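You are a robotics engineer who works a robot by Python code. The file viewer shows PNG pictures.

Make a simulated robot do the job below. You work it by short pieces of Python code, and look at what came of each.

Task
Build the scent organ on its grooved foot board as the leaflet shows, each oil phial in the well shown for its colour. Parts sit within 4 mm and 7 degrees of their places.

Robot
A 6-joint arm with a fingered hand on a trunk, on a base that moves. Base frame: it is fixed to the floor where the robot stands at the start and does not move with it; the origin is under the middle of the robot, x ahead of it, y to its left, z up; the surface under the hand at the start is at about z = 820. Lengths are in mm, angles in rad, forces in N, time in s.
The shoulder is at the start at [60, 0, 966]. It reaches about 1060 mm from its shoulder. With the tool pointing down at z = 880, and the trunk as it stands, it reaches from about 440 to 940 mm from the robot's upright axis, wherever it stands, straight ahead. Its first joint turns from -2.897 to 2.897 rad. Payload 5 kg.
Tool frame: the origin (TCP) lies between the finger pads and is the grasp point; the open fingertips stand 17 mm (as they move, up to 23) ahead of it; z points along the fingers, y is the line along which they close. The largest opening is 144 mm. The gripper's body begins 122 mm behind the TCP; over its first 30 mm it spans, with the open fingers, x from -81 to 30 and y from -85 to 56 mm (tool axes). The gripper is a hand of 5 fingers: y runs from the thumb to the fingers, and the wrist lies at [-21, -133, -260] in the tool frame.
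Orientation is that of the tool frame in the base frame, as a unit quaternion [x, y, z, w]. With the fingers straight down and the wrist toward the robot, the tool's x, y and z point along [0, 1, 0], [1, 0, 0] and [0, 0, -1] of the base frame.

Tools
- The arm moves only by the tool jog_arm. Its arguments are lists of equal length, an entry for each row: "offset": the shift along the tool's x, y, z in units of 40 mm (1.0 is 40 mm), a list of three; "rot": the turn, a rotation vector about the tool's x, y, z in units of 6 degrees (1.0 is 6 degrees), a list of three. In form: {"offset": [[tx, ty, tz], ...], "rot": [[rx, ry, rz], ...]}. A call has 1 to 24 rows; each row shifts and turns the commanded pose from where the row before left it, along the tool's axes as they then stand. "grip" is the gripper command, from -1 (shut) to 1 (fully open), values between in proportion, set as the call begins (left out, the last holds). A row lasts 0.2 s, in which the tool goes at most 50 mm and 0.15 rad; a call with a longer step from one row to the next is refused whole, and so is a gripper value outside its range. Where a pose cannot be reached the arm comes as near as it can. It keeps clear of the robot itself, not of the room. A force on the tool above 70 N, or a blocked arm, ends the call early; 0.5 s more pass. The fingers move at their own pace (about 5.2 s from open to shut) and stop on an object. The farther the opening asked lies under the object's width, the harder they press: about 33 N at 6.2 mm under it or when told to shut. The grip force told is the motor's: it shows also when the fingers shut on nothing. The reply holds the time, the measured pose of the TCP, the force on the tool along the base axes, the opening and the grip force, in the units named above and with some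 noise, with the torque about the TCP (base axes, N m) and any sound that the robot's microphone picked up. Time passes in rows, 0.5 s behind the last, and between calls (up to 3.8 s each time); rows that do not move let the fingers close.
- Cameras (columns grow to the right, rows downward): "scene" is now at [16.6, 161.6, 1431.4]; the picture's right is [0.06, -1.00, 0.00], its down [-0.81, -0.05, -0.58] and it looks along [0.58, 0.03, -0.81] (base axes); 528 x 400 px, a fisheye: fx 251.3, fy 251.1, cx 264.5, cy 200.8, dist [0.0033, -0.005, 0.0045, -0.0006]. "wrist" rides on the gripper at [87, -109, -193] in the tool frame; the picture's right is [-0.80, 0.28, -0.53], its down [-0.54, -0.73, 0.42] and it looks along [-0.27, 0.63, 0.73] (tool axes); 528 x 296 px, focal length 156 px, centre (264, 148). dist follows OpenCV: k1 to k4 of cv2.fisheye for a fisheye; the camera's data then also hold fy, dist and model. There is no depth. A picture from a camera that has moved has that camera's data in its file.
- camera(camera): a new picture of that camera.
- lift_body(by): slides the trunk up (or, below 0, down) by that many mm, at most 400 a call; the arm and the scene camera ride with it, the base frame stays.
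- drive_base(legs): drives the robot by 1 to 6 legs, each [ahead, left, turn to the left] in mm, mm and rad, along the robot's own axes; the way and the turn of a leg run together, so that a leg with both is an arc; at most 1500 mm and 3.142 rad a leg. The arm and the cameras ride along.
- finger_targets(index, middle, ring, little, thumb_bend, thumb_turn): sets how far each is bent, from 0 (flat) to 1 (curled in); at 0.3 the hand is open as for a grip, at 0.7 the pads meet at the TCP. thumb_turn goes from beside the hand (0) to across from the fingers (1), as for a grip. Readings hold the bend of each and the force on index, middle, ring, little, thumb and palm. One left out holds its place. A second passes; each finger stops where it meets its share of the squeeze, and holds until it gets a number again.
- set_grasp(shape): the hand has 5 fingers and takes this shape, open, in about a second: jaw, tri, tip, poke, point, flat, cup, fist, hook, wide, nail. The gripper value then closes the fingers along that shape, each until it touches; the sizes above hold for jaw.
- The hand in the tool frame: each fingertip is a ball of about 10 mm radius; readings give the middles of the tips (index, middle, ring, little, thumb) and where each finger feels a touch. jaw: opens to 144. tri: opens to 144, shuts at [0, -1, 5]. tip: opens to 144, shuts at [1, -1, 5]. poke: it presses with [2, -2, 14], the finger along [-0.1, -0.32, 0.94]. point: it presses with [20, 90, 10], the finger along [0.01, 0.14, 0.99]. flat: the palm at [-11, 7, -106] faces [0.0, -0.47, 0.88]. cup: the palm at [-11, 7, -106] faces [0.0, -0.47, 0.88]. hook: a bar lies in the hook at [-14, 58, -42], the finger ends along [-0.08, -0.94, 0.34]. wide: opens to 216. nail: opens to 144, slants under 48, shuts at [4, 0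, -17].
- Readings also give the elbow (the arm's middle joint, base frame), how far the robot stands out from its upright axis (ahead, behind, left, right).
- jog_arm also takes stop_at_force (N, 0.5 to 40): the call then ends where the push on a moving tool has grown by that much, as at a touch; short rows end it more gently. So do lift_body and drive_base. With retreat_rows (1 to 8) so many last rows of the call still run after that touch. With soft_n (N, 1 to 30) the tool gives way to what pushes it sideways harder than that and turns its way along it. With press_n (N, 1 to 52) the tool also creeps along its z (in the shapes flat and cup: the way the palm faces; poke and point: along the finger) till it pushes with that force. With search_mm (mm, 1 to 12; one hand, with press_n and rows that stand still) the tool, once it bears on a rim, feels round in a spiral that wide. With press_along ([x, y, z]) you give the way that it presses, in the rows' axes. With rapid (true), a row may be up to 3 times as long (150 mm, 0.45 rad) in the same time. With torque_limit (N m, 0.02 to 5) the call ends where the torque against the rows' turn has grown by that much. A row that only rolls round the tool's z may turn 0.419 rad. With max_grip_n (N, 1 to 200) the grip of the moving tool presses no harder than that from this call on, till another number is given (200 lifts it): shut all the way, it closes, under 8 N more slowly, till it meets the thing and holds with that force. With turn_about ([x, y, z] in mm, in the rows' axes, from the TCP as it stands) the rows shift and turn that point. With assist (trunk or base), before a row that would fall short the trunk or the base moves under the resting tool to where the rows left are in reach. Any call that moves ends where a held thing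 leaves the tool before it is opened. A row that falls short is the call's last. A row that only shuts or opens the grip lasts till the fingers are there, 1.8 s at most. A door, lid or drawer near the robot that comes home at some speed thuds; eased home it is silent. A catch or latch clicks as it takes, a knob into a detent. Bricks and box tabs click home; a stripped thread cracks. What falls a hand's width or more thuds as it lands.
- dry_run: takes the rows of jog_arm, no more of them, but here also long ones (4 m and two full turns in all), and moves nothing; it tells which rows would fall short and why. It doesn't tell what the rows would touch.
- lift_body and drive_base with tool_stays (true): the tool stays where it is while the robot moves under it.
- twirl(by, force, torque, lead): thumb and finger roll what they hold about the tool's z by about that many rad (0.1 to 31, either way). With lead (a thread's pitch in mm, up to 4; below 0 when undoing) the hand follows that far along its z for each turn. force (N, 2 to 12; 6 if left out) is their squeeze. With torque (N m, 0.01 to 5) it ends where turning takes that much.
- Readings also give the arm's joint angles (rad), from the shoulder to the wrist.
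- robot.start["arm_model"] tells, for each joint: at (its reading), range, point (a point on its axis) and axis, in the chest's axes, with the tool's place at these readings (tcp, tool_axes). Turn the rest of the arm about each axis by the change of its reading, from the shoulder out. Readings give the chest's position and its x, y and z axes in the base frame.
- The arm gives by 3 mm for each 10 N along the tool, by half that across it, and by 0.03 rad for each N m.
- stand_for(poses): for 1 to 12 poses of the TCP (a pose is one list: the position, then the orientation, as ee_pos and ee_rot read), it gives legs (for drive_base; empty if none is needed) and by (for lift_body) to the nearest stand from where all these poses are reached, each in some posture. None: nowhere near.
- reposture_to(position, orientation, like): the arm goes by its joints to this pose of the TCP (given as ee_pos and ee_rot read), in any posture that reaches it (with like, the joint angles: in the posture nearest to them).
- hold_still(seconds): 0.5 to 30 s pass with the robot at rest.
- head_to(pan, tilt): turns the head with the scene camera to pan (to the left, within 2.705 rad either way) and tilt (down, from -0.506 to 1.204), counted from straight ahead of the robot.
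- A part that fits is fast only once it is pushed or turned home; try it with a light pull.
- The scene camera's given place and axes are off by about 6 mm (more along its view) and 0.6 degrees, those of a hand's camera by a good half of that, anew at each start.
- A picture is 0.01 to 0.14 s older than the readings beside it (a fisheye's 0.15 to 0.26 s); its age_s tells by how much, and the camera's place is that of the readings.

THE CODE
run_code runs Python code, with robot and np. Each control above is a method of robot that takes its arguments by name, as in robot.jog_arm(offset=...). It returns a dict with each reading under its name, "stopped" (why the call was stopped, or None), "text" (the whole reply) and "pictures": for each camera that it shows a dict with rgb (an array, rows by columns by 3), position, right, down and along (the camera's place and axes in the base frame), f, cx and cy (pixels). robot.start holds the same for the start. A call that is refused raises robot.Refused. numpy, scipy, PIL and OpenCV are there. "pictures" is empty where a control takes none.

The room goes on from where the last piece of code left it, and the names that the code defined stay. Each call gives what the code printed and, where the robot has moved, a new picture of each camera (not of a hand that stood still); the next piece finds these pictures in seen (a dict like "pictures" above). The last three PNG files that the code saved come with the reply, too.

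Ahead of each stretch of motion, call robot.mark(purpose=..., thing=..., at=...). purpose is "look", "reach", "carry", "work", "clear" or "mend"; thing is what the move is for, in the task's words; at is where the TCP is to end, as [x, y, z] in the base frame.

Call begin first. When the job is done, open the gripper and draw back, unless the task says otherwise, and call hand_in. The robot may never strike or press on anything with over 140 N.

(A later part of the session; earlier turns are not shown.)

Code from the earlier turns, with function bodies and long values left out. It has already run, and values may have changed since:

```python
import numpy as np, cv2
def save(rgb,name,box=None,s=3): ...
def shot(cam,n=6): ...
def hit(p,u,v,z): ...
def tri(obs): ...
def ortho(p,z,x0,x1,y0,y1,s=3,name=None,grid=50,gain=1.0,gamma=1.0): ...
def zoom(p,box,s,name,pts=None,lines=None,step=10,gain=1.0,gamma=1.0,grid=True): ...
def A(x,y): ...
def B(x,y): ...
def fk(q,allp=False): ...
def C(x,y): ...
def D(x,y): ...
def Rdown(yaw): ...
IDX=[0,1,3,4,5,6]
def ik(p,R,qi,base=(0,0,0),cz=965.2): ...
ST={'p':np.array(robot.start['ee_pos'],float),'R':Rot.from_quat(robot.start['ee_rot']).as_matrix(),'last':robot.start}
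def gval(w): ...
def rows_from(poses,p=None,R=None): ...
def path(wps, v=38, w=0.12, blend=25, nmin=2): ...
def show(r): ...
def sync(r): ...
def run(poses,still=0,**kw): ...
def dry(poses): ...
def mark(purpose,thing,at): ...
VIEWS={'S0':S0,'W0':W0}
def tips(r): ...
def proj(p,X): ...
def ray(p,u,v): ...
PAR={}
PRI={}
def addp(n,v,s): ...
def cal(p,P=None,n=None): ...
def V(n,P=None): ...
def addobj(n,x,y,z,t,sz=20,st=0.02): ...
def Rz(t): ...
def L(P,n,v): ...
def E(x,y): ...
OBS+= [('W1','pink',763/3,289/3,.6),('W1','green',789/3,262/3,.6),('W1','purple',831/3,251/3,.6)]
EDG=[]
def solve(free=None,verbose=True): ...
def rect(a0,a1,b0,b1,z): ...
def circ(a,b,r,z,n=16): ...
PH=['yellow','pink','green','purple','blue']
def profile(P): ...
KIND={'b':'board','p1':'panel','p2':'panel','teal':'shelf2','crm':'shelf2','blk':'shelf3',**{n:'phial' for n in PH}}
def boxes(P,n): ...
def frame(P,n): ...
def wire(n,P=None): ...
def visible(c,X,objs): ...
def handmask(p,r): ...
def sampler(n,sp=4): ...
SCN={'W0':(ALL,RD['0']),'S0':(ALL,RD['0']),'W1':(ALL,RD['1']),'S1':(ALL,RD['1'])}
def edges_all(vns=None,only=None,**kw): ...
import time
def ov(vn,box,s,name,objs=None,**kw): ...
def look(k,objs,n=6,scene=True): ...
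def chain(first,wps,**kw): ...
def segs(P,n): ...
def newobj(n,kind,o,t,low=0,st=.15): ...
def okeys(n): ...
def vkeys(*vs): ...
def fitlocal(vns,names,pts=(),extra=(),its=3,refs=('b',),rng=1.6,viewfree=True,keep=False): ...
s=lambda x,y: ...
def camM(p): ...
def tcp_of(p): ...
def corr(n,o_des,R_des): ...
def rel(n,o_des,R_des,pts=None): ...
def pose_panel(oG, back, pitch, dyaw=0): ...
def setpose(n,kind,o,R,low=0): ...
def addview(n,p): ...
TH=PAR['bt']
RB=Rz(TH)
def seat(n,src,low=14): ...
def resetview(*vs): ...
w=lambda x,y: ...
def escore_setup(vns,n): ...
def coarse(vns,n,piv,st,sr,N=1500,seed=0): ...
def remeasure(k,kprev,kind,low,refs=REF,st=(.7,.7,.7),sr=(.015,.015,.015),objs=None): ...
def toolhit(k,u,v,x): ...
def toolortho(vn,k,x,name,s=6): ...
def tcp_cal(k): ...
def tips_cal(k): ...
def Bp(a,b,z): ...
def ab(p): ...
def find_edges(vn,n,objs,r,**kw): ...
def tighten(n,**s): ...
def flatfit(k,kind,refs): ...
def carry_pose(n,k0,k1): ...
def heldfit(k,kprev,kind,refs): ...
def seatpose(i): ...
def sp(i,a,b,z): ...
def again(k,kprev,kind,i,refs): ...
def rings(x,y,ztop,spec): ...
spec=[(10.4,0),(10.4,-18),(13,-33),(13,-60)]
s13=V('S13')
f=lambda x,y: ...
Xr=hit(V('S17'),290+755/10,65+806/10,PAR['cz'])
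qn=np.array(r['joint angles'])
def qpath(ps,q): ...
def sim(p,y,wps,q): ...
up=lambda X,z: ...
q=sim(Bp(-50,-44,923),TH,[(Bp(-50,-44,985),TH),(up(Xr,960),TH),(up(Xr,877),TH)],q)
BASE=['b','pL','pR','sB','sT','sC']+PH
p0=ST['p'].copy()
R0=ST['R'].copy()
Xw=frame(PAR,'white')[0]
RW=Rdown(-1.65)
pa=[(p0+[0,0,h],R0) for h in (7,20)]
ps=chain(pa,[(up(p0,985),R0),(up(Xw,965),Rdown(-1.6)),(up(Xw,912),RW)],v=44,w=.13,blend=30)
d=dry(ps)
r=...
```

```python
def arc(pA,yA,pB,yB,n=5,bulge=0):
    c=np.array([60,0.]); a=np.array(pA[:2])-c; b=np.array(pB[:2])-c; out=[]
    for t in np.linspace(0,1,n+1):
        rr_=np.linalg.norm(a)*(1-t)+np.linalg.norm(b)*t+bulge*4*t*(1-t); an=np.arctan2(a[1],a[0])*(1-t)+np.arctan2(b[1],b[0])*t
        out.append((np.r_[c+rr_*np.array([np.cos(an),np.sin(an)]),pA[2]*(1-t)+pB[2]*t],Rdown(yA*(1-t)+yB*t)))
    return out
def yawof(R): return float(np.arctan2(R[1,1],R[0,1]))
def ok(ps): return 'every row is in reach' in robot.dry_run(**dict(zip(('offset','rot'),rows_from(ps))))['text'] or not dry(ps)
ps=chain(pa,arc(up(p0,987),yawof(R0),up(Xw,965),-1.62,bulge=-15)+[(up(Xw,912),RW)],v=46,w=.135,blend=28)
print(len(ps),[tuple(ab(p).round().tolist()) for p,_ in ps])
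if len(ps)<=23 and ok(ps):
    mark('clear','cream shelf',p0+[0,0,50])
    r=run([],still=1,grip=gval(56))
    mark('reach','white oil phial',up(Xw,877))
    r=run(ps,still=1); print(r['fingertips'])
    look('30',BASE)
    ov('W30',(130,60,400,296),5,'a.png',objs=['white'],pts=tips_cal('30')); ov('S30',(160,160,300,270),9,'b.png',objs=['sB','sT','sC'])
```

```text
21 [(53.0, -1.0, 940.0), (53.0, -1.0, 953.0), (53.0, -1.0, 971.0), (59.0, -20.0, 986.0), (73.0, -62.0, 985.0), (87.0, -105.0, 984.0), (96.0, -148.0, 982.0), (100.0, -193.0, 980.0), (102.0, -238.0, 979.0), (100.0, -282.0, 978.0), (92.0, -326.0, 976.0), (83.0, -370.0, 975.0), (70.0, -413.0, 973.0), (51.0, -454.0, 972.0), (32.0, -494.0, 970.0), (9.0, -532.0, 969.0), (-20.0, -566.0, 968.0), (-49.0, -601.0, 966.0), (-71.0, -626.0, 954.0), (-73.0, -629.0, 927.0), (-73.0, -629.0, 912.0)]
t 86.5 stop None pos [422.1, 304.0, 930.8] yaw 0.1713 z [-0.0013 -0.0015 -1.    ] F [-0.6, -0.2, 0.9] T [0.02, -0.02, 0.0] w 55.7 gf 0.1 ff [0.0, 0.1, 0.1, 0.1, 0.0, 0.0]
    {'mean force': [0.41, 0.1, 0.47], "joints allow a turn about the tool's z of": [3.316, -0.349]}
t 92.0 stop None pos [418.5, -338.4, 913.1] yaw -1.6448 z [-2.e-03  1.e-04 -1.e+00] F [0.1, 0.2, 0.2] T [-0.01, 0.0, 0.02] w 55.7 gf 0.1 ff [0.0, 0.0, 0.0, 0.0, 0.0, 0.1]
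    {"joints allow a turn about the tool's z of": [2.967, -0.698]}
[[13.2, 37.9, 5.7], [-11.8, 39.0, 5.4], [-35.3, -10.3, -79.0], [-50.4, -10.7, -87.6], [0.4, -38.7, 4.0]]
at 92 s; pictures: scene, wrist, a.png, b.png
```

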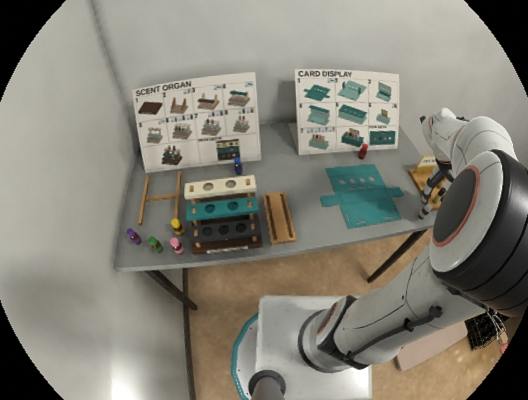

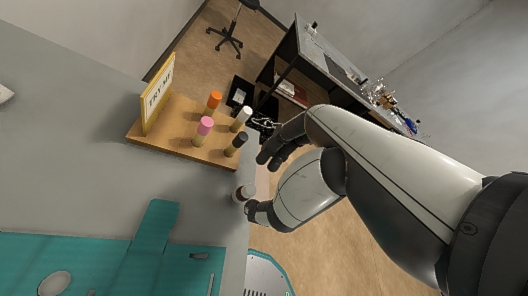

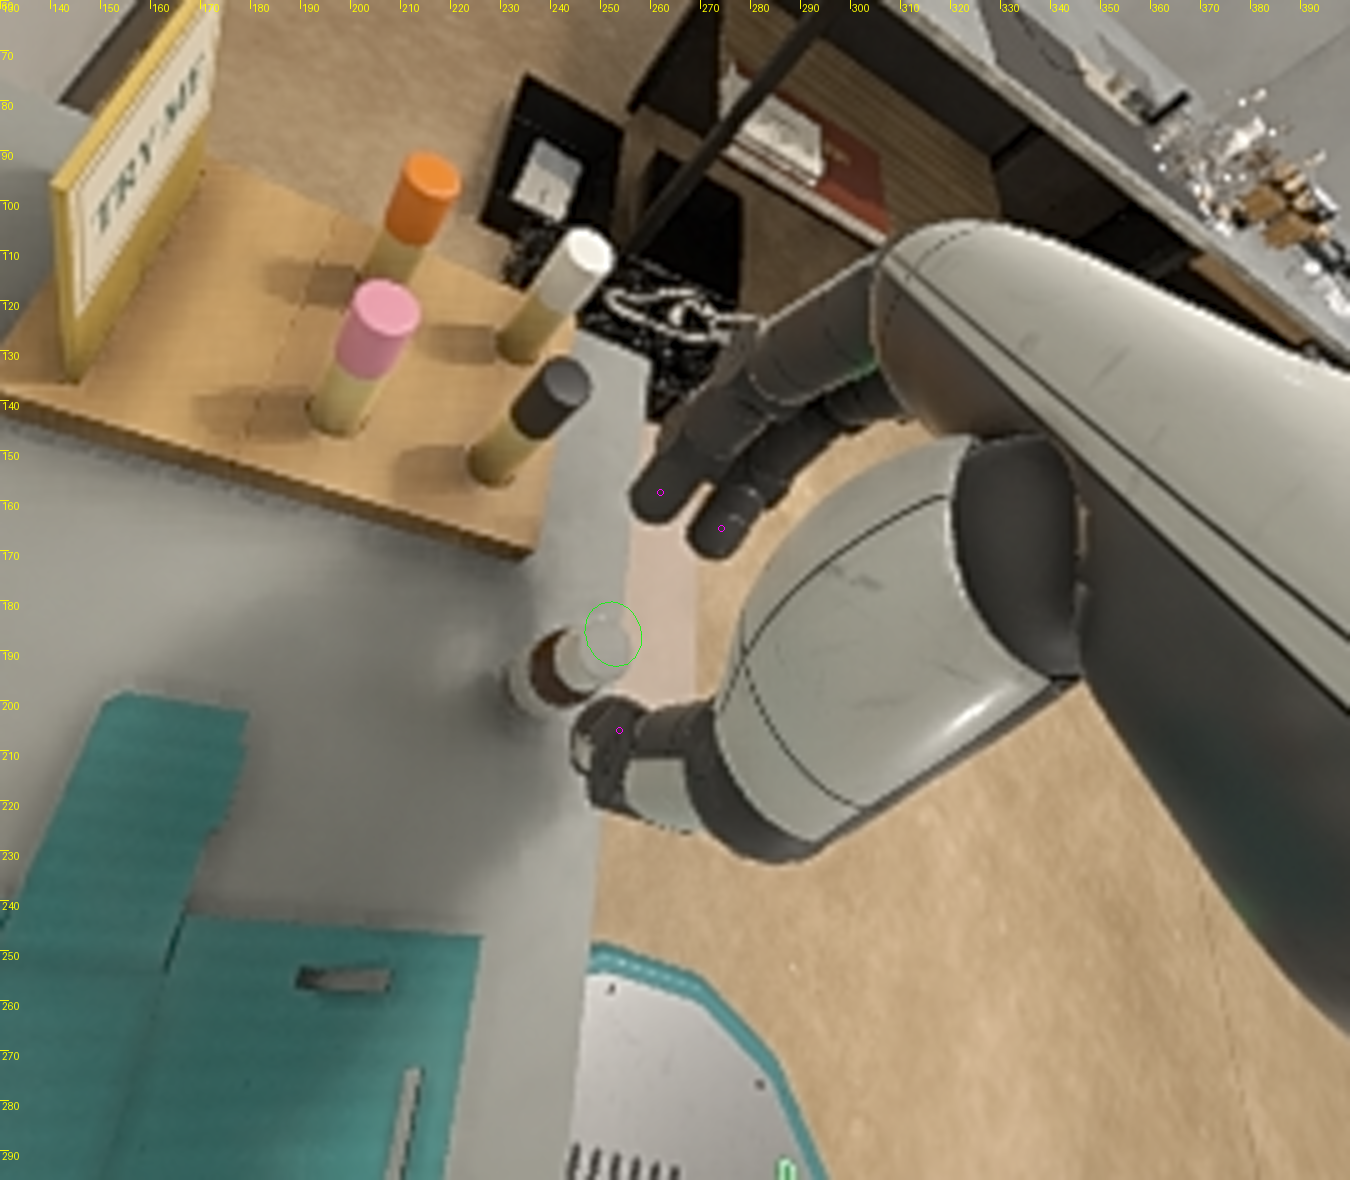

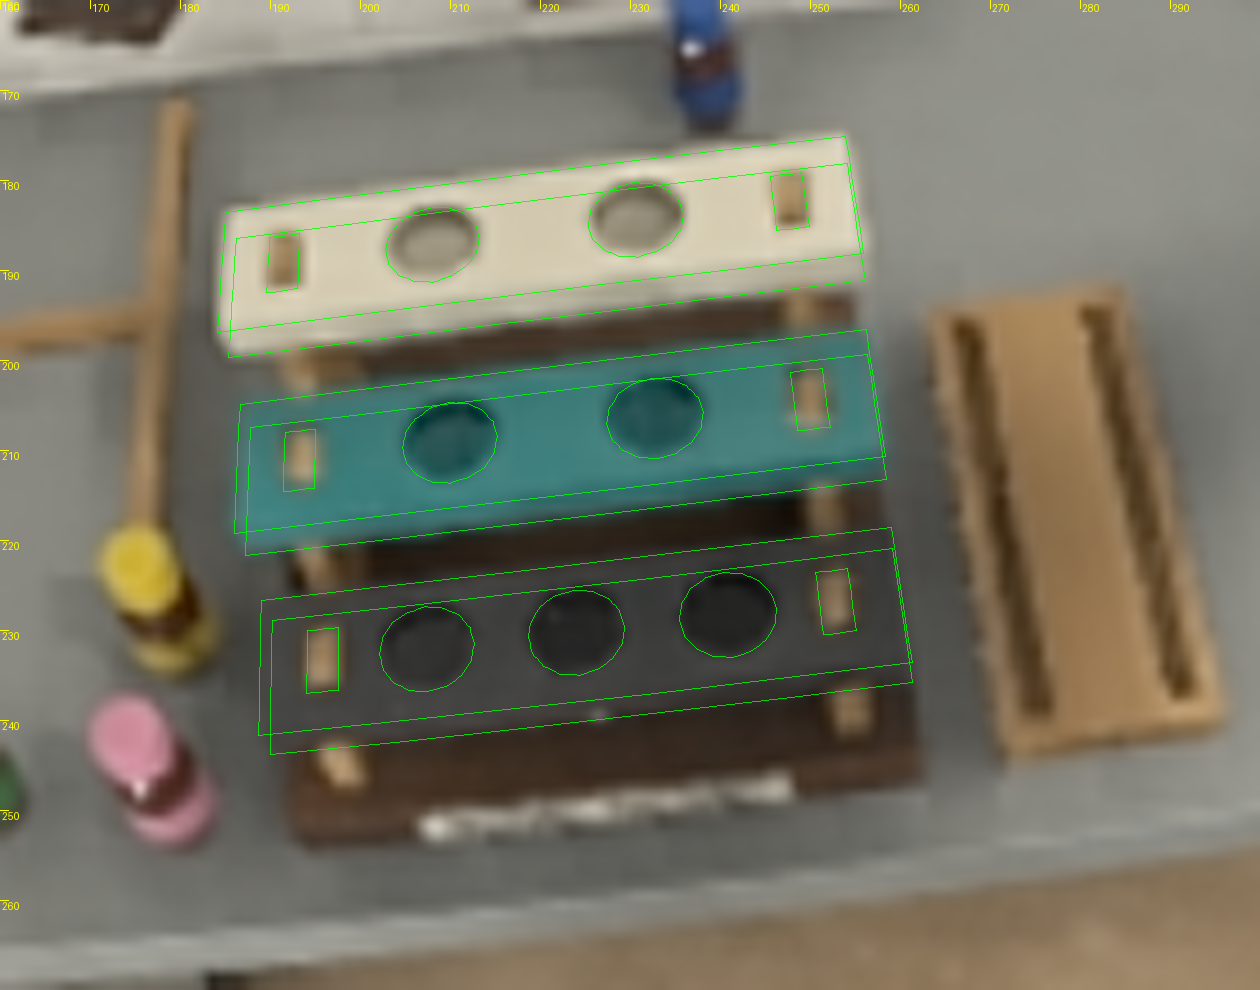

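```python
addp('ch',16,3); addp('l1',31,4); addp('l2',50,4)
_sampler0=sampler; _vis0=visible; CUR={}
def sampler(n,sp=4):
    if KIND[n]!='phial' or not CUR.get('full'): return _sampler0(n,sp)
    o,R=frame(PAR,n); c=R.T@(CUR['pos']-o); a0=np.arctan2(c[1],c[0]); dd=np.hypot(c[0],c[1]); h1=np.arccos(min(10.5/dd,1)); h2=np.arccos(min(13/dd,1))
    rows=[(0,0,0,0,a,0) for a in np.linspace(0,2*np.pi,20,endpoint=False)]  # radius kind, weights of ch,l1,l2, angle, vertical
    rows+=[(0,1,0,0,a0+a*h1,0) for a in np.linspace(-.85,.85,9)]+[(1,0,1,0,a0+a*h2,0) for a in np.linspace(-.8,.8,9)]+[(1,0,0,1,a0+a*h2,0) for a in np.linspace(-.8,.8,9)]
    for sg in(1,-1):
        rows+=[(0,t,0,0,a0+sg*h1,1) for t in(.2,.5,.8)]+[(1,0,1-t,t,a0+sg*h2,1) for t in(.15,.4,.6,.85)]
    A=np.array(rows,float); cs,sn=np.cos(A[:,4]),np.sin(A[:,4]); Dl=np.where(A[:,5:]>0,[[0,0,1.]],np.stack([-sn,cs,0*cs],1))
    def fn(P):
        rr_=np.where(A[:,0]>0,P['br'],P['cr']); o,R=frame(P,n)
        return o+np.stack([rr_*cs,rr_*sn,-A[:,1:4]@[P['ch'],P['l1'],P['l2']]],1)@R.T,Dl@R.T
    return fn,np.zeros(len(A),int)
def visible(c,X,objs): return _vis0(c,X,[n for n in objs if not(n==CUR.get('n') and KIND[n]=='phial')])
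_fe1=find_edges
def find_edges(vn,n,objs,r,**kw):
    CUR.update(pos=V(vn)['position'],n=n,full=True)
    try: return _fe1(vn,n,objs,r,**kw)
    finally: CUR.clear()
_wire0=wire
def wire(n,P=None):
    if KIND[n]!='phial': return _wire0(n,P)
    return [L(PAR,n,q) for q in rings(0,0,0,[(PAR['cr'],0),(PAR['cr'],-PAR['ch']),(PAR['br'],-PAR['l1']),(PAR['br'],-PAR['l2'])])]
fitlocal(['W4','W8','W17','W19','W23','W26','W28','W0','W20','W1'],['yellow','pink','green','purple','blue'],extra=['cr','br','ch','l1','l2','cz'],refs=('b','crm','sB','sT','teal'),its=3)
fitlocal(['W30'],['white'],pts=[('W30','white',[0,0,0],250.7,188.6)],refs=(),viewfree=False)
zoom(V('W30'),(222,170,272,215),22,'a.png',lines=wire('white'),grid=False,gain=1.3); zoom(V('S13'),(410,195,440,225),25,'b.png',lines=wire('white'),grid=False); ov('W19',(50,25,215,175),8,'c.png',objs=['green','pink','yellow','purple'],gain=1.3)
pt_,Rt_=tcp_of(VIEWS['W30'])
print('white in tool',Rt_.T@(frame(PAR,'white')[0]-pt_))
X,e=tri([(s13,*f(707,600)),(V('W30'),130+566/5,60+381/5)]); print('black tester',Rt_.T@(X-pt_),e)
print(tri([(s13,*f(538,801)),(V('W30'),*proj(V('W30'),frame(PAR,'white')[0]))]))
```

```text
rms 0.72 4410 yellowx 334±0.08; yellowy 423.4±0.08; pinkx 276.6±0.06; pinky 411.9±0.08; greenx 275±0.07; greeny 477.7±0.09; purplex 293.5±0.08; purpley 556.4±0.1; bluex 572.5±0.3; bluey 278.5±0.2; cr 10.31±0.03; br 12.64±0.04; ch 16.11±0.1; l1 32.32±0.2; l2 50.04±0.2; cz 879.2±0.1
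rms 0.08 4 whitex 420.2±1; whitey -333.5±1
rms 0.65 53 whitex 418.9±0.2; whitey -331.8±0.2
white in tool [ 1.71832678 -7.27986522 32.79733648]
black tester [57.76935854 59.68678774  7.70259602] [array([-0.6 ,  0.15]), array([ 0.86, -1.01])]
(array([ 417.8, -334.2,  879.8]), [array([-0.77, -0.02]), array([ 1.16, -1.16])])
at 92 s; pictures: a.png, b.png, c.png
```

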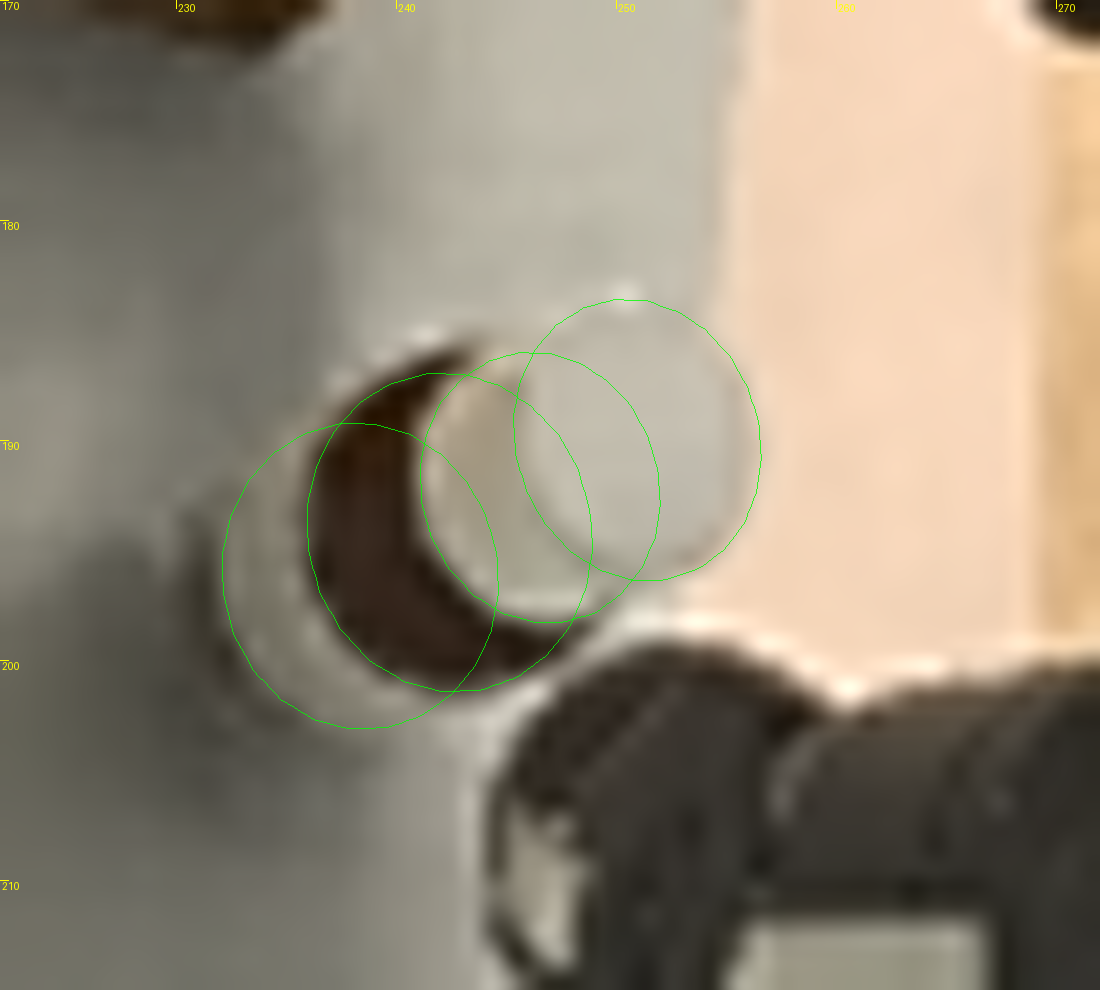

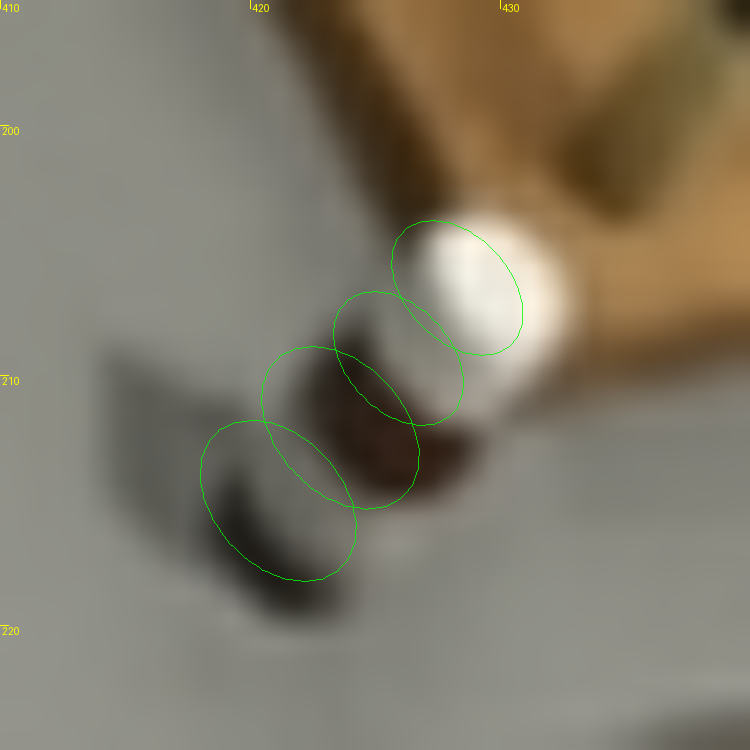

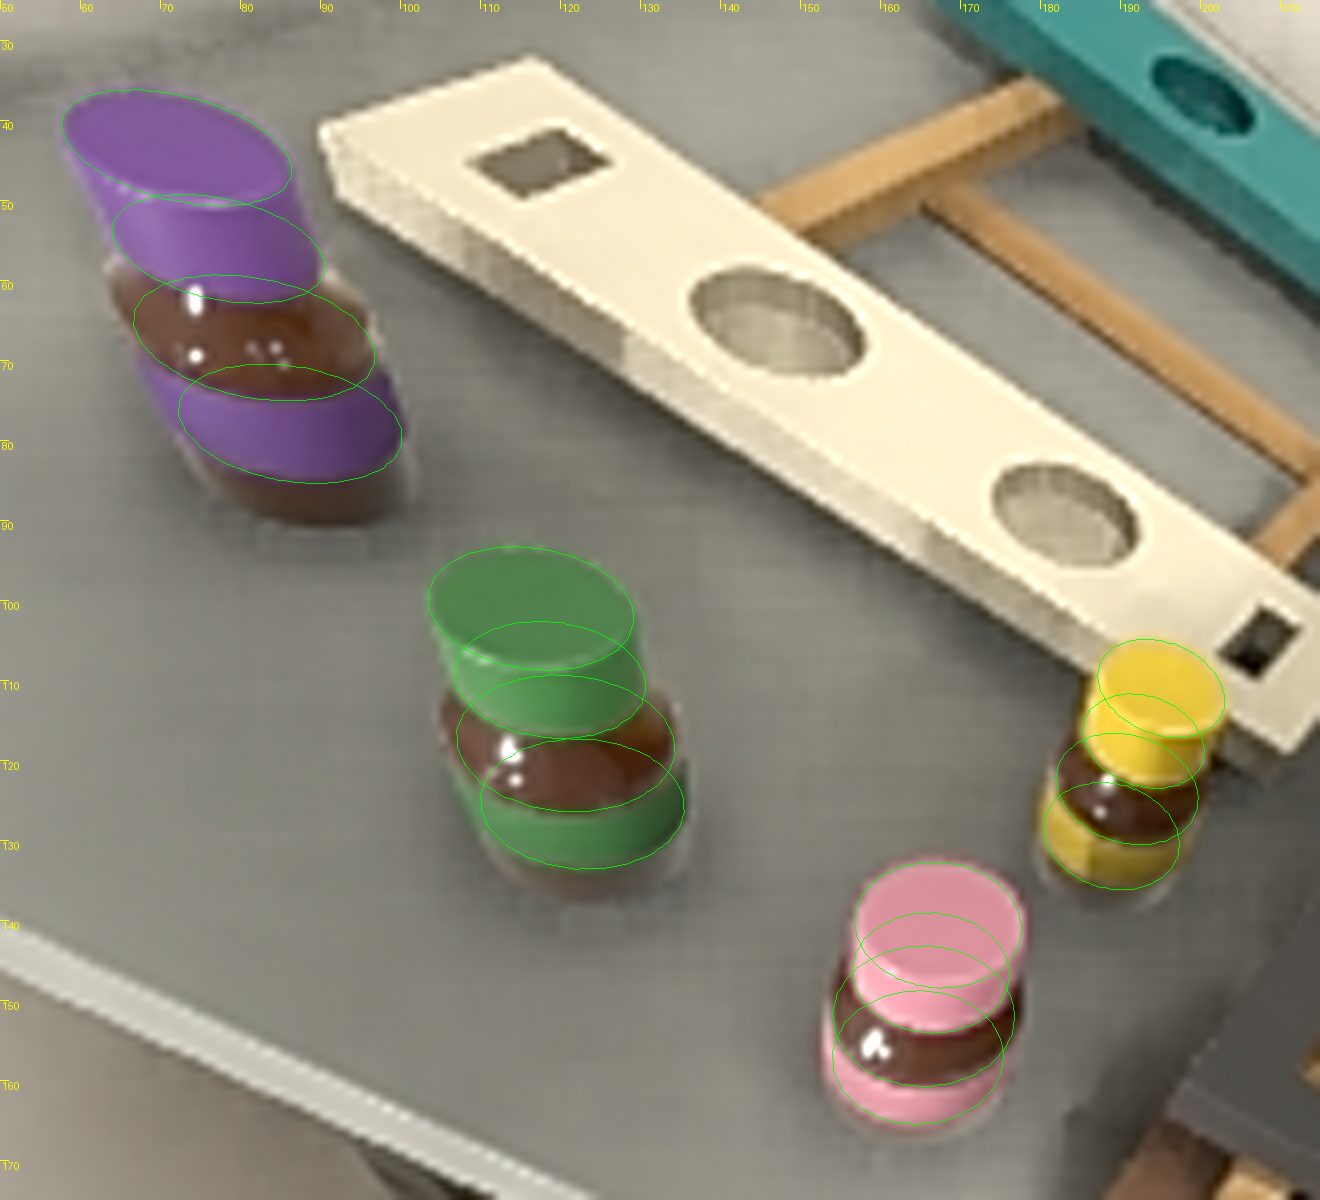

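```python
PAR_old=dict(PAR)
OBS[:]=[o_ for o_ in OBS if o_[1] in('i1','m1')]
for k in('Wf','Sf'): PRI[k]=(0,.003)
PRI['gs']=(150,.3)
use={'W0':['b','teal','blk','p1','p2']+PH[:5],'S0':['b','teal','blk']+PH[:5],'W1':['b','p1','p2']+PH[:5],'W4':['b']+PH[:5],'W9':['b','pL']+PH[:5],'W13':['teal','blk','b','pL','blue'],
'W17':['b','teal','crm','pL']+PH[:5],'W20':['teal','blue','crm'],'W24':['b','crm','sB','pL']+PH[:4],'W26':['crm','sT']+PH[:4],'W28':['b','sB','sT']+PH[:4],'W29':['b','sB','sT','sC']+PH[:4],'W30':['white'],'S30':['b','sB','sT','sC','red']+PH[:5],'S13':['white','pink','green','purple']}
SCN['S13']=(SCN['S13'][0]+['white'],SCN['S13'][1]); SCN['W29']=([n for n in SCN['W29'][0] if n!='h29']+['sC'],SCN['W29'][1])
for n in('sB','sT','sC','pL'): tighten(n,x=3,y=3,z=3,t=.01)
GK=[k for k in PAR if '_' not in k and not (k[0]=='h' and k[1].isdigit()) and k[:2] not in('q1','pR') and k not in('tz','sa','pb')]+vkeys(*use)
t0=time.time()
for it in range(2):
    EDG[:]=sum([edges_all([v],only=o_,rng=2 if v=='S13' and it==0 else 1.4) for v,o_ in use.items()],[]); solve(GK,verbose=it==1)
print(time.time()-t0)
for v in use: print(v,[round(float(PAR[k])*(1 if '_t' in k else 1000),1) for k in vkeys(v)])
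print('white in tool',tcp_cal('30')[1].T@(frame(PAR,'white')[0]-tcp_cal('30')[0]))
```

```text
rms 0.65 6584 Stx 2.309±1; Srx -0.004857±0.003; Sty -4.376±1; Sry -0.006133±0.003; Stz -3.603±2; Srz 0.009932±0.001; Sf -0.00187±0.002; Scx 0.01255±0.7; Scy 0.4338±0.7; Wtx 0.9948±0.7; Wrx 0.004796±0.001; Wty 1.004±0.6; Wry -0.005417±0.001; Wtz 0.9699±1; Wrz 0.006786±0.001; Wf -0.001794±0.001; Wcx 0.2318±0.2; Wcy -0.346±0.2; Wk -0.0008829±0.0006; bx 371.6±0.4; by 293.3±0.4; bz 840.8±1; bt 0.1895±0.002; gs 150±0.2; gl 151.3±0.5; gw 9.592±0.1; ha 86.32±0.1; hb 95.05±0.1; run 50±0.3; rise 30.05±0.3; tl 9.809±0.2; th 13.68±0.3; pt 8.861±0.1; sz 844.4±1; sl 93.91±0.1; sw 21.98±0.05; sth 13.62±0.2; ol 9.613±0.1; ow 4.4±0.06; w2 29.97±0.09; w3 43.84±0.1; wr 13.98±0.04; cz 879.4±1; p1x 396.1±0.5; p1y 164.4±0.9; p1z 823±1; p1t 0.1888±0.009; p1ra 0.003091±0.01; p1rb -0.0004814±0.003; p2x 404.6±0.5; p2y 121.3±0.6; p2z 822.6±1; p2t 0.1901±0.004; p2ra 0.00368±0.008; p2rb -0.0007385±0.003; tealx 524.8±0.6; tealy 537±0.5; tealt 0.1955±0.003; blkx 457.4±0.5; blky 524±0.5; blkt 0.1874±0.003; crmx 371.6±0.5; crmy 507±0.5; crmt 0.1961±0.002; yellowx 334.9±0.4; yellowy 422.7±0.4; pinkx 277.8±0.5; pinky 411.5±0.5; greenx 276.3±0.5; greeny 477.1±0.5; purplex 294.8±0.6; purpley 555.5±0.5; bluex 571.7±0.5; bluey 278.2±0.5; cr 10.29±0.03; br 12.51±0.04; pl 74.94±0.2; to -0.2493±0.2; pLx 357.6±0.5; pLy 367.4±0.6; pLz 831.7±1; pLt 0.1893±0.005; pLra 0.0007427±0.007; pLrb 0.0002244±0.001; sBx 321.7±0.4; sBy 284.1±0.4; sBz 876.1±1; sBt 0.1861±0.002; sBra -0.0004149±0.001; sBrb -2.31e-05±0.001; sTx 371.2±0.4; sTy 293.5±0.4; sTz 905.4±1; sTt 0.1849±0.002; sTra 8.934e-05±0.0009; sTrb -3.373e-05±0.001; whitex 418.2±0.8; whitey -332±0.9; redx 666.7±1; redy -156.2±1; sCx 419.6±0.5; sCy 301.6±0.4; sCz 935.8±1; sCt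 0.1866±0.003; sCra 0.0001275±0.001; sCrb 3.751e-06±0.001; ch 16.08±0.2; l1 32.16±0.2; l2 50.14±0.2
48.73574924468994
W0 [-0.9, 1.1, 0.3, 0.7, 2.2, 2.3]
S0 [0.0, -0.0, -0.1, 0.3, -0.0, 0.2]
W1 [0.6, -0.2, 0.1, -0.5, 0.4, -0.4]
W4 [0.2, -0.0, -0.1, 0.9, -0.2, 1.1]
W9 [0.0, -0.1, -0.8, 0.9, 0.2, 0.7]
W13 [-0.0, -0.3, 0.2, 1.5, 0.0, 0.9]
W17 [0.8, -0.4, -0.2, -0.7, -1.5, -0.5]
W20 [-1.0, 1.0, -0.2, -1.6, -1.3, -1.1]
W24 [-0.2, 1.2, 0.1, -0.5, -0.4, -2.3]
W26 [-0.0, -0.5, 0.6, -1.3, 1.1, -0.8]
W28 [0.7, -0.6, -0.5, 1.5, -1.6, 2.4]
W29 [-0.4, -1.1, 0.5, -0.4, -0.2, -1.1]
W30 [0.3, -0.0, -0.0, 0.0, 0.7, -0.2]
S30 [-0.1, 0.0, 0.2, -0.5, -0.2, 0.2]
S13 [0.1, -0.0, -0.0, 0.1, 0.2, -0.3]
white in tool [ 1.36519206 -7.12938793 32.94121259]
at 92 s; pictures: none, as the robot has not moved
```

```python
TH=PAR['bt']; RB=Rz(TH); ea,eb=RB[:,0],RB[:,1]; RS=Rdown(TH)
GP=np.array([0,.5,-3.])
def intool(k,n): o,R=tcp_cal(k); return R.T@(frame(PAR,n)[0]-o)
d=ST['R']@(intool('30','white')-GP); p0=ST['p'].copy()
r=run(path([(p0+d*[1,1,.35],RW),(p0+d,RW)],v=8,blend=5),grip=gval(34),stop_at_force=3); print(r['fingertips'])
look('31',BASE,scene=False)
fitlocal(['W31'],[],refs=('white',),its=2); print(intool('31','white'))
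zoom(V('W31'),(215,125,295,215),12,'a.png',lines=wire('white'),pts=tips_cal('31'),grid=False,gain=1.3)
```

```text
t 94.2 stop None pos [421.6, -330.5, 874.8] yaw -1.6448 z [-2.e-03  1.e-04 -1.e+00] F [-0.6, 0.2, 0.4] T [0.02, -0.02, 0.01] w 33.8 gf 0.0 ff [0.0, 0.1, 0.0, 0.1, 0.0, 0.1]
    {"joints allow a turn about the tool's z of": [2.967, -0.698]}
[[11.9, 26.9, 5.1], [-12.5, 26.7, 5.3], [-36.3, -10.3, -79.2], [-51.3, -11.0, -88.0], [-0.4, -28.5, 3.7]]
rms 0.6 47 
[-1.66177177  0.25421697 -3.70510572]
at 94 s; pictures: scene, wrist, a.png
```

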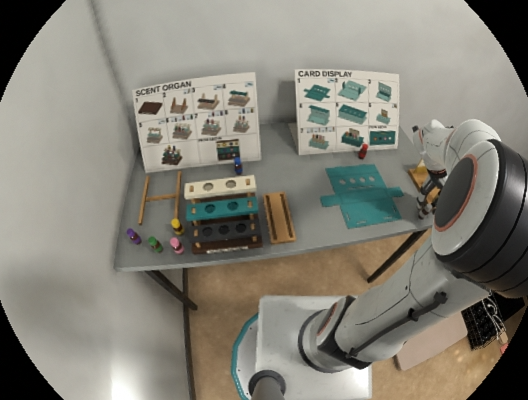

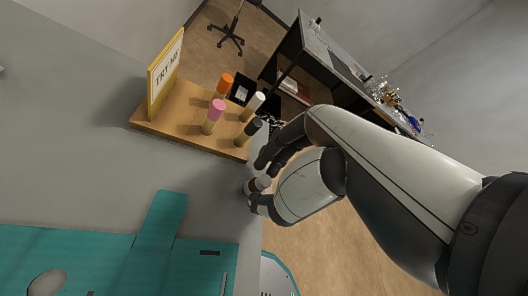

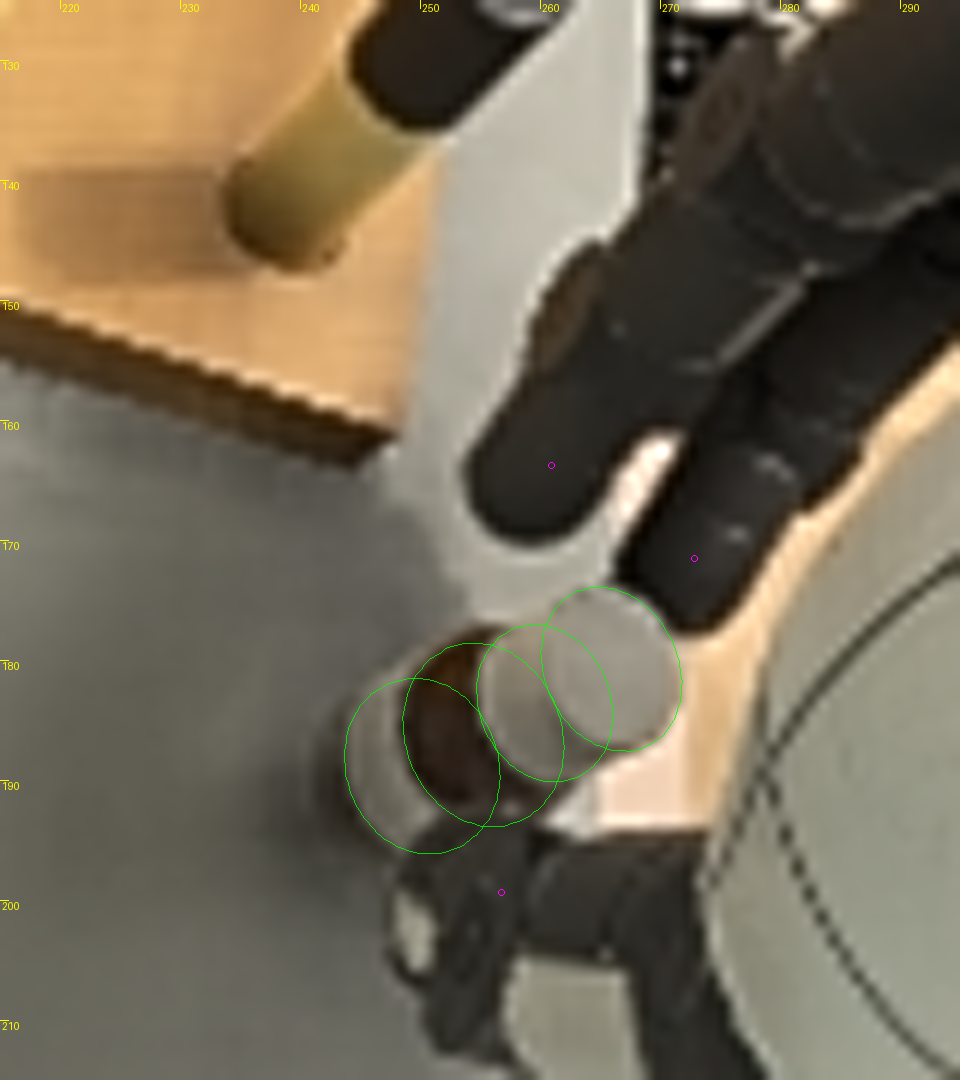

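```python
r=run([(ST['p']+ST['R']@[-1.5,0,-.7],ST['R'])],still=4,grip=-1,max_grip_n=10); print(r['fingertips'])
def newphial(n,o,R):
    setpose(n,'phial',o,R); tighten(n,t=.001,z=.5,x=2,y=2,ra=.05,rb=.05)
def gripfit(k,col):
    global BASE
    BASE=[n for n in BASE if n!=col]; n='h'+k; look(k,BASE+[n],scene=False); newphial(n,frame(PAR,col)[0],np.eye(3))
    for a,b in zip(vkeys('W'+k),vkeys('W'+str(int(k)-1))): PAR[a]=PAR[b]
    fitlocal(['W'+k],[n],refs=(),viewfree=False,rng=2.2); o,R=tcp_cal(k)
    print('top',intool(k,n).round(1),'bottom',(R.T@(L(PAR,n,[0,0,-60])-o)).round(1))
    zoom(V('W'+k),(225,145,295,215),12,'c.png',lines=wire(n),pts=tips_cal(k),grid=False,gain=1.3)
gripfit('32','white')
```

```text
t 95.7 stop None pos [419.2, -330.1, 876.1] yaw -1.6448 z [-2.e-03  1.e-04 -1.e+00] F [-0.5, 0.1, 1.3] T [-0.02, -0.03, -0.01] w 11.9 gf 7.2 ff [3.6, 2.0, 0.0, 0.0, 5.8, 0.1]
    {'mean force': [0.01, 0.09, 0.23], 'touch': [[6.9, 7.6, 6.7], [-7.2, 9.9, 4.4], None, None, [-0.8, -8.5, 4.4]], "joints allow a turn about the tool's z of": [2.967, -0.698]}
[[12.3, 13.0, 6.4], [-12.8, 15.7, 5.3], [-35.4, -10.1, -81.5], [-51.0, -11.8, -90.1], [0.3, -18.0, 3.8]]
rms 0.7 32 h32x 417.5±0.5; h32y -331.5±0.4; h32z 879.4±0.5; h32t -2.553e-08±0.001; h32ra -0.0001127±0.01; h32rb -0.01165±0.01
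top [-1.1 -1.5 -3.6] bottom [-0.4 -1.6 56.4]
at 96 s; pictures: scene, wrist, c.png
```

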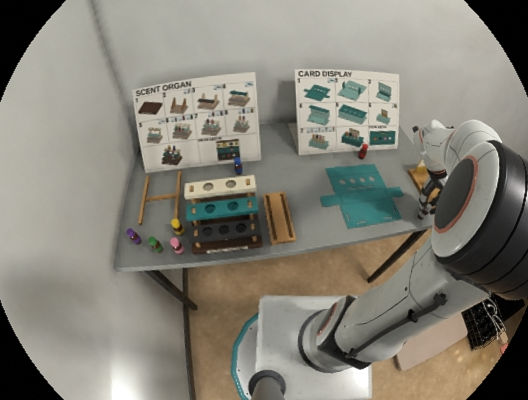

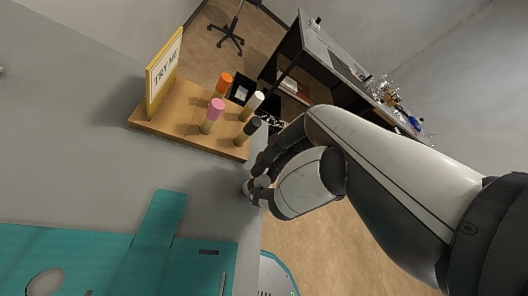

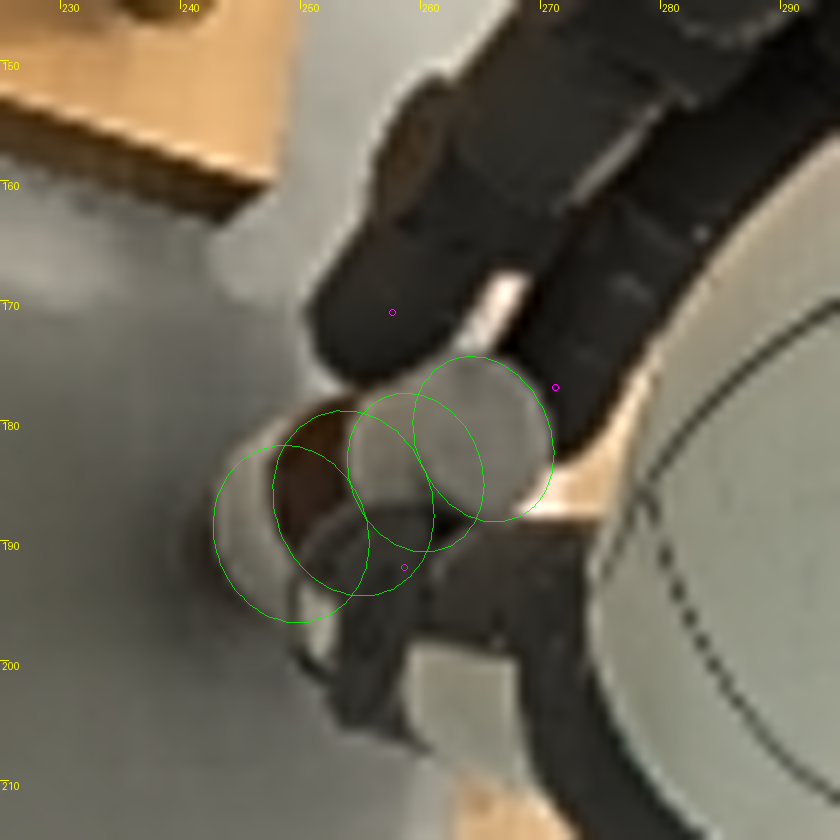

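```python
WELL={'green':('sB',44),'red':('sB',0),'white':('sB',-44),'purple':('sT',30),'pink':('sT',-30),'yellow':('sC',30),'blue':('sC',-30)}
def well(c): return L(PAR,WELL[c][0],[0,WELL[c][1],0])
def bot_tool(k): o,R=tcp_cal(k); return R.T@(L(PAR,'h'+k,[0,0,-60])-o)
def hoverfit(k,kprev,col):
    n='h'+k; look(k,BASE+[n],scene=False); newphial(n,*carry_pose('h'+kprev,kprev,k))
    refs=[x for x in BASE if x not in('pL','pR')]
    fitlocal(['W'+k],[],refs=refs,its=3,rng=2.2); newphial(n,*carry_pose('h'+kprev,kprev,k))
    fitlocal(['W'+k],[n],refs=(),viewfree=False,rng=2.2)
    e=L(PAR,n,[0,0,-60])-well(col); print('top',intool(k,n).round(1),'bottom',bot_tool(k).round(1),'| to well',(RB.T@e).round(1),'axis',(RB.T@frame(PAR,n)[1][:,2]).round(3))
    ln=wire(n)+wire(WELL[col][0])+[L(PAR,n,rings(0,0,0,[(12.5,-60)])[0])]
    zoom(V('W'+k),(200,135,300,235),11,'a.png',lines=ln,grid=False,gain=1.5,gamma=.8); zoom(V('W'+k),(200,135,300,235),11,'b.png',grid=False,gain=1.5,gamma=.8)
    return e
p0=ST['p'].copy(); R0=ST['R'].copy()
hv=well('white')-RS@bot_tool('32')+[0,0,8]
ps=chain([(p0+[0,0,h],R0) for h in (4,14)],arc(up(p0,985),-1.65,up(hv,980),TH,bulge=35)+[(hv,RS)],v=46,w=.135,blend=28)
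print(len(ps),[tuple(ab(p).round().tolist()) for p,_ in ps])
if len(ps)<=23 and ok(ps+[(hv-[0,0,20],RS)]):
    mark('carry','white oil phial',hv-[0,0,17]); r=run(ps,still=1); print(r['fingertips'])
    e=hoverfit('33','32','white')
```

```text
22 [(-72.0, -621.0, 881.0), (-72.0, -621.0, 891.0), (-72.0, -621.0, 909.0), (-72.0, -621.0, 944.0), (-65.0, -615.0, 980.0), (-38.0, -587.0, 985.0), (-7.0, -555.0, 984.0), (22.0, -522.0, 984.0), (43.0, -483.0, 984.0), (60.0, -442.0, 983.0), (76.0, -400.0, 983.0), (83.0, -357.0, 983.0), (84.0, -313.0, 982.0), (84.0, -268.0, 982.0), (74.0, -226.0, 982.0), (58.0, -184.0, 981.0), (41.0, -143.0, 981.0), (16.0, -109.0, 981.0), (-15.0, -78.0, 980.0), (-44.0, -49.0, 977.0), (-49.0, -43.0, 955.0), (-49.0, -43.0, 941.0)]
t 100.6 stop None pos [330.5, 241.6, 941.9] yaw 0.1998 z [-0.0053 -0.0034 -1.    ] F [0.1, 1.0, -0.7] T [-0.02, 0.03, 0.0] w 10.0 gf 9.9 ff [5.9, 4.5, 0.0, 0.0, 8.3, 0.1]
    {'touch': [[7.5, 8.1, 5.9], [-7.5, 10.3, 4.8], None, None, [-2.6, -8.9, 3.8]], "joints allow a turn about the tool's z of": [3.316, -0.175]}
[[12.0, 13.4, 5.9], [-12.1, 15.5, 4.9], [-35.3, -6.5, -92.8], [-53.4, -8.9, -100.4], [0.3, -18.0, 3.8]]
rms 0.63 644 
rms 0.57 31 h33x 332.5±0.5; h33y 240.5±0.4; h33z 944.6±0.5; h33t 1.842±0.001; h33ra 0.01228±0.01; h33rb 0.009564±0.01
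top [-0.5  0.3 -3.6] bottom [-0.9 -0.1 56.4] | to well [ 1.9 -1.5  8.5] axis [0.011 0.011 1.   ]
at 101 s; pictures: scene, wrist, a.png, b.png
```

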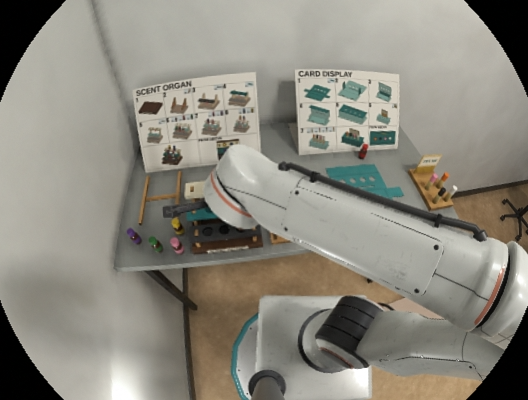

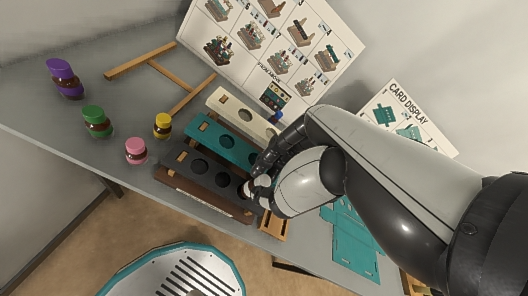

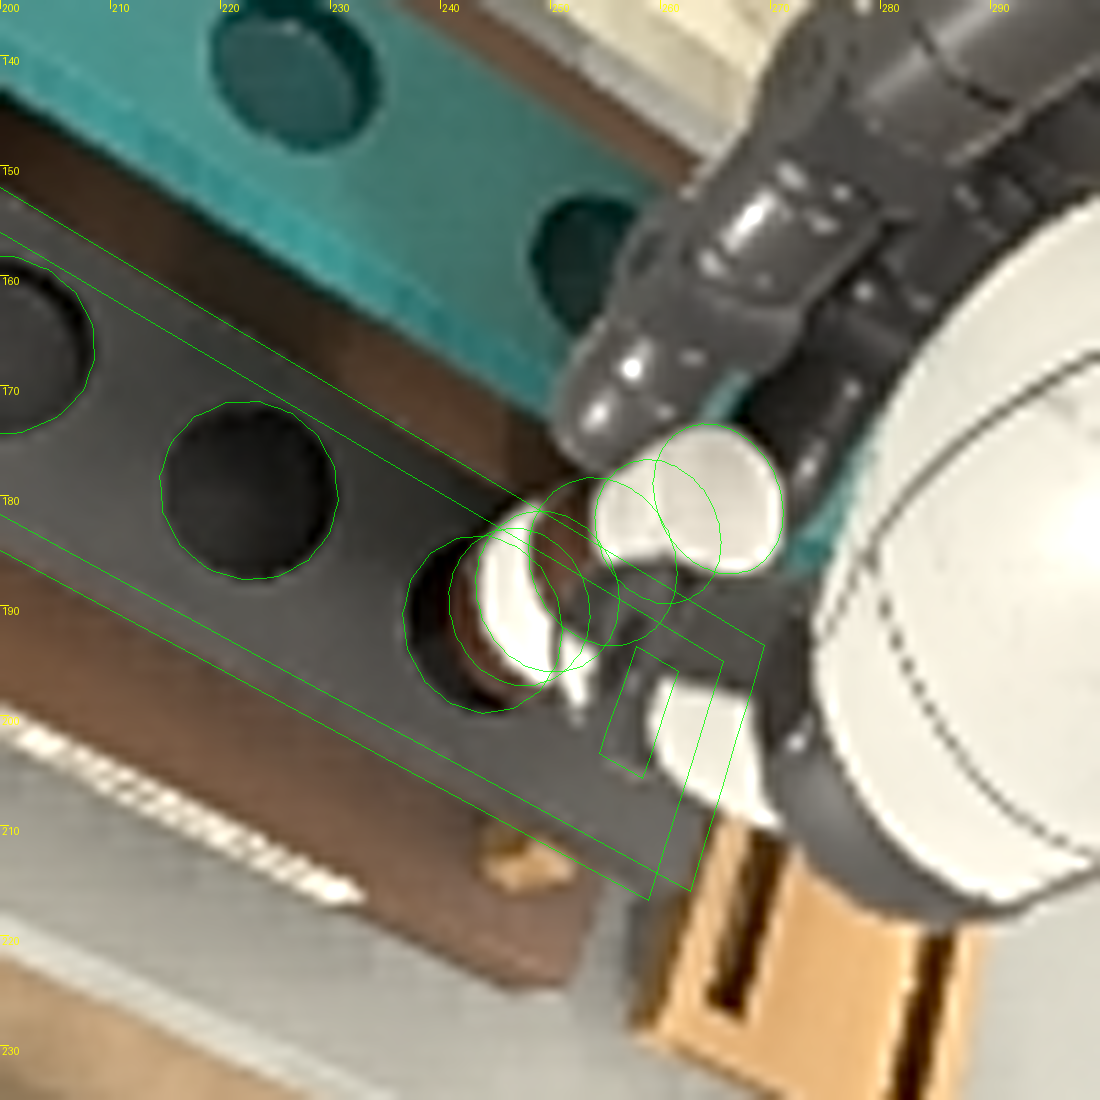

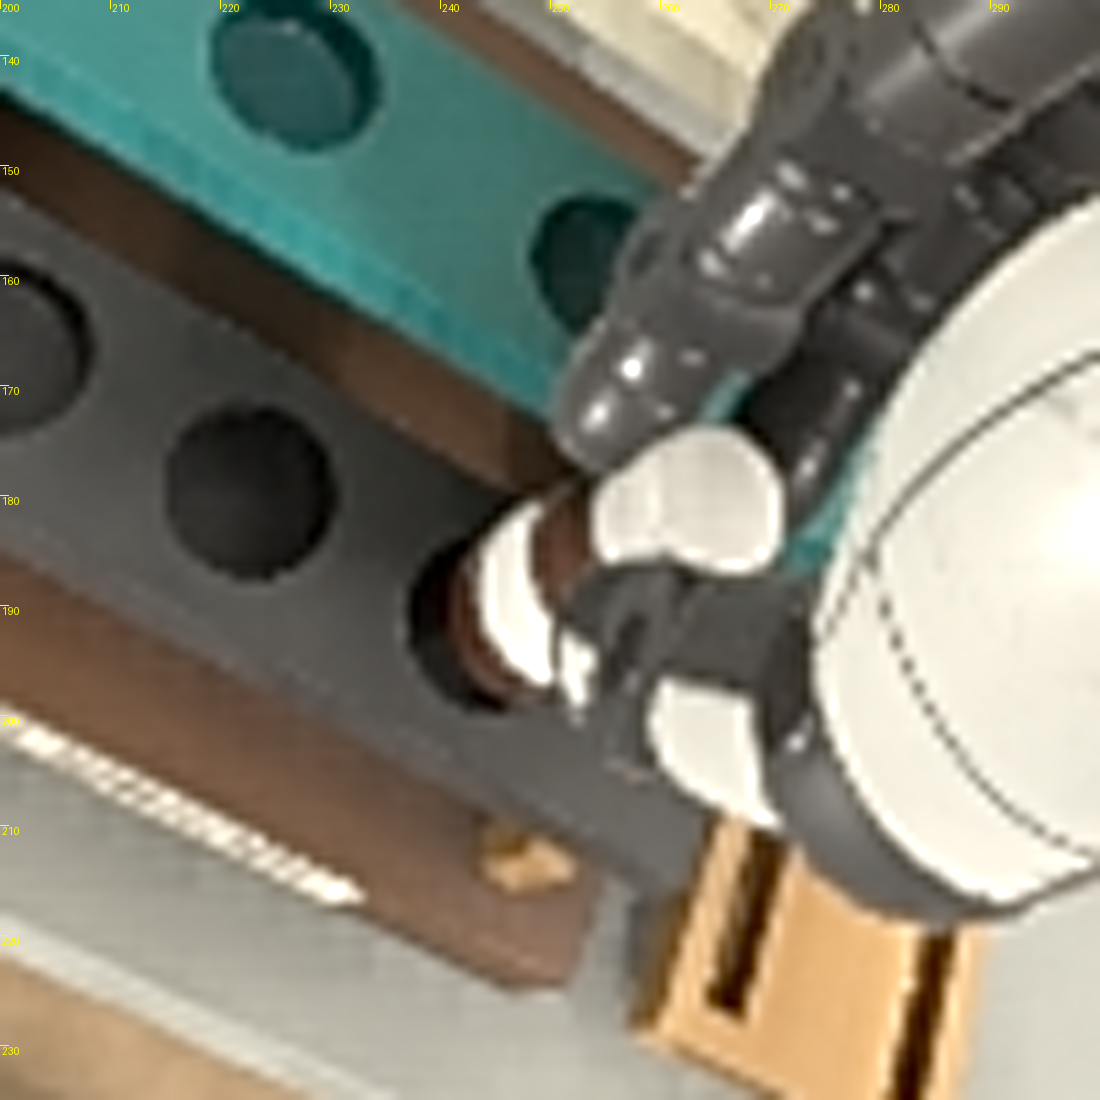

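```python
def sink(e,depth=14,F=3):
    p0=ST['p']-e*[1,1,0]; hs=[1.5]+list(np.arange(4,e[2]+depth+.1,2.5))
    return run([(p0-[0,0,h],ST['R']) for h in hs],stop_at_force=F)
r=sink(e); e=hoverfit('34','33','white')
```

```text
t 102.9 stop stopped in row 9: the force on the tool changed by as much as was asked; the commanded pose now lies on the row's line, as far along as the tool got pos [327.9, 243.0, 923.8] yaw 0.1941 z [-0.0031  0.0025 -1.    ] F [1.3, -0.5, 1.2] T [0.04, 0.0, 0.01] w 12.6 gf 9.7 ff [5.9, 3.9, 0.0, 0.1, 9.2, 0.1]
    {'touch': [[6.1, 7.3, 5.9], [-8.0, 8.0, 5.1], None, None, [-0.8, -8.2, 4.7]], "joints allow a turn about the tool's z of": [3.316, -0.175], 'stopped in row 9': "the force on the tool changed by as much as was asked; the commanded pose now lies on the row's line, as far along as the tool got"}
rms 0.68 620 
rms 0.61 31 h34x 329.7±0.5; h34y 241.9±0.4; h34z 927±0.5; h34t 1.842±0.001; h34ra -0.008484±0.01; h34rb -0.001457±0.01
top [-0.5  0.4 -3.7] bottom [-0.4  1.2 56.3] | to well [ 0.6  1.1 -9.1] axis [-0.008 -0.002  1.   ]
at 103 s; pictures: scene, wrist, a.png, b.png
```

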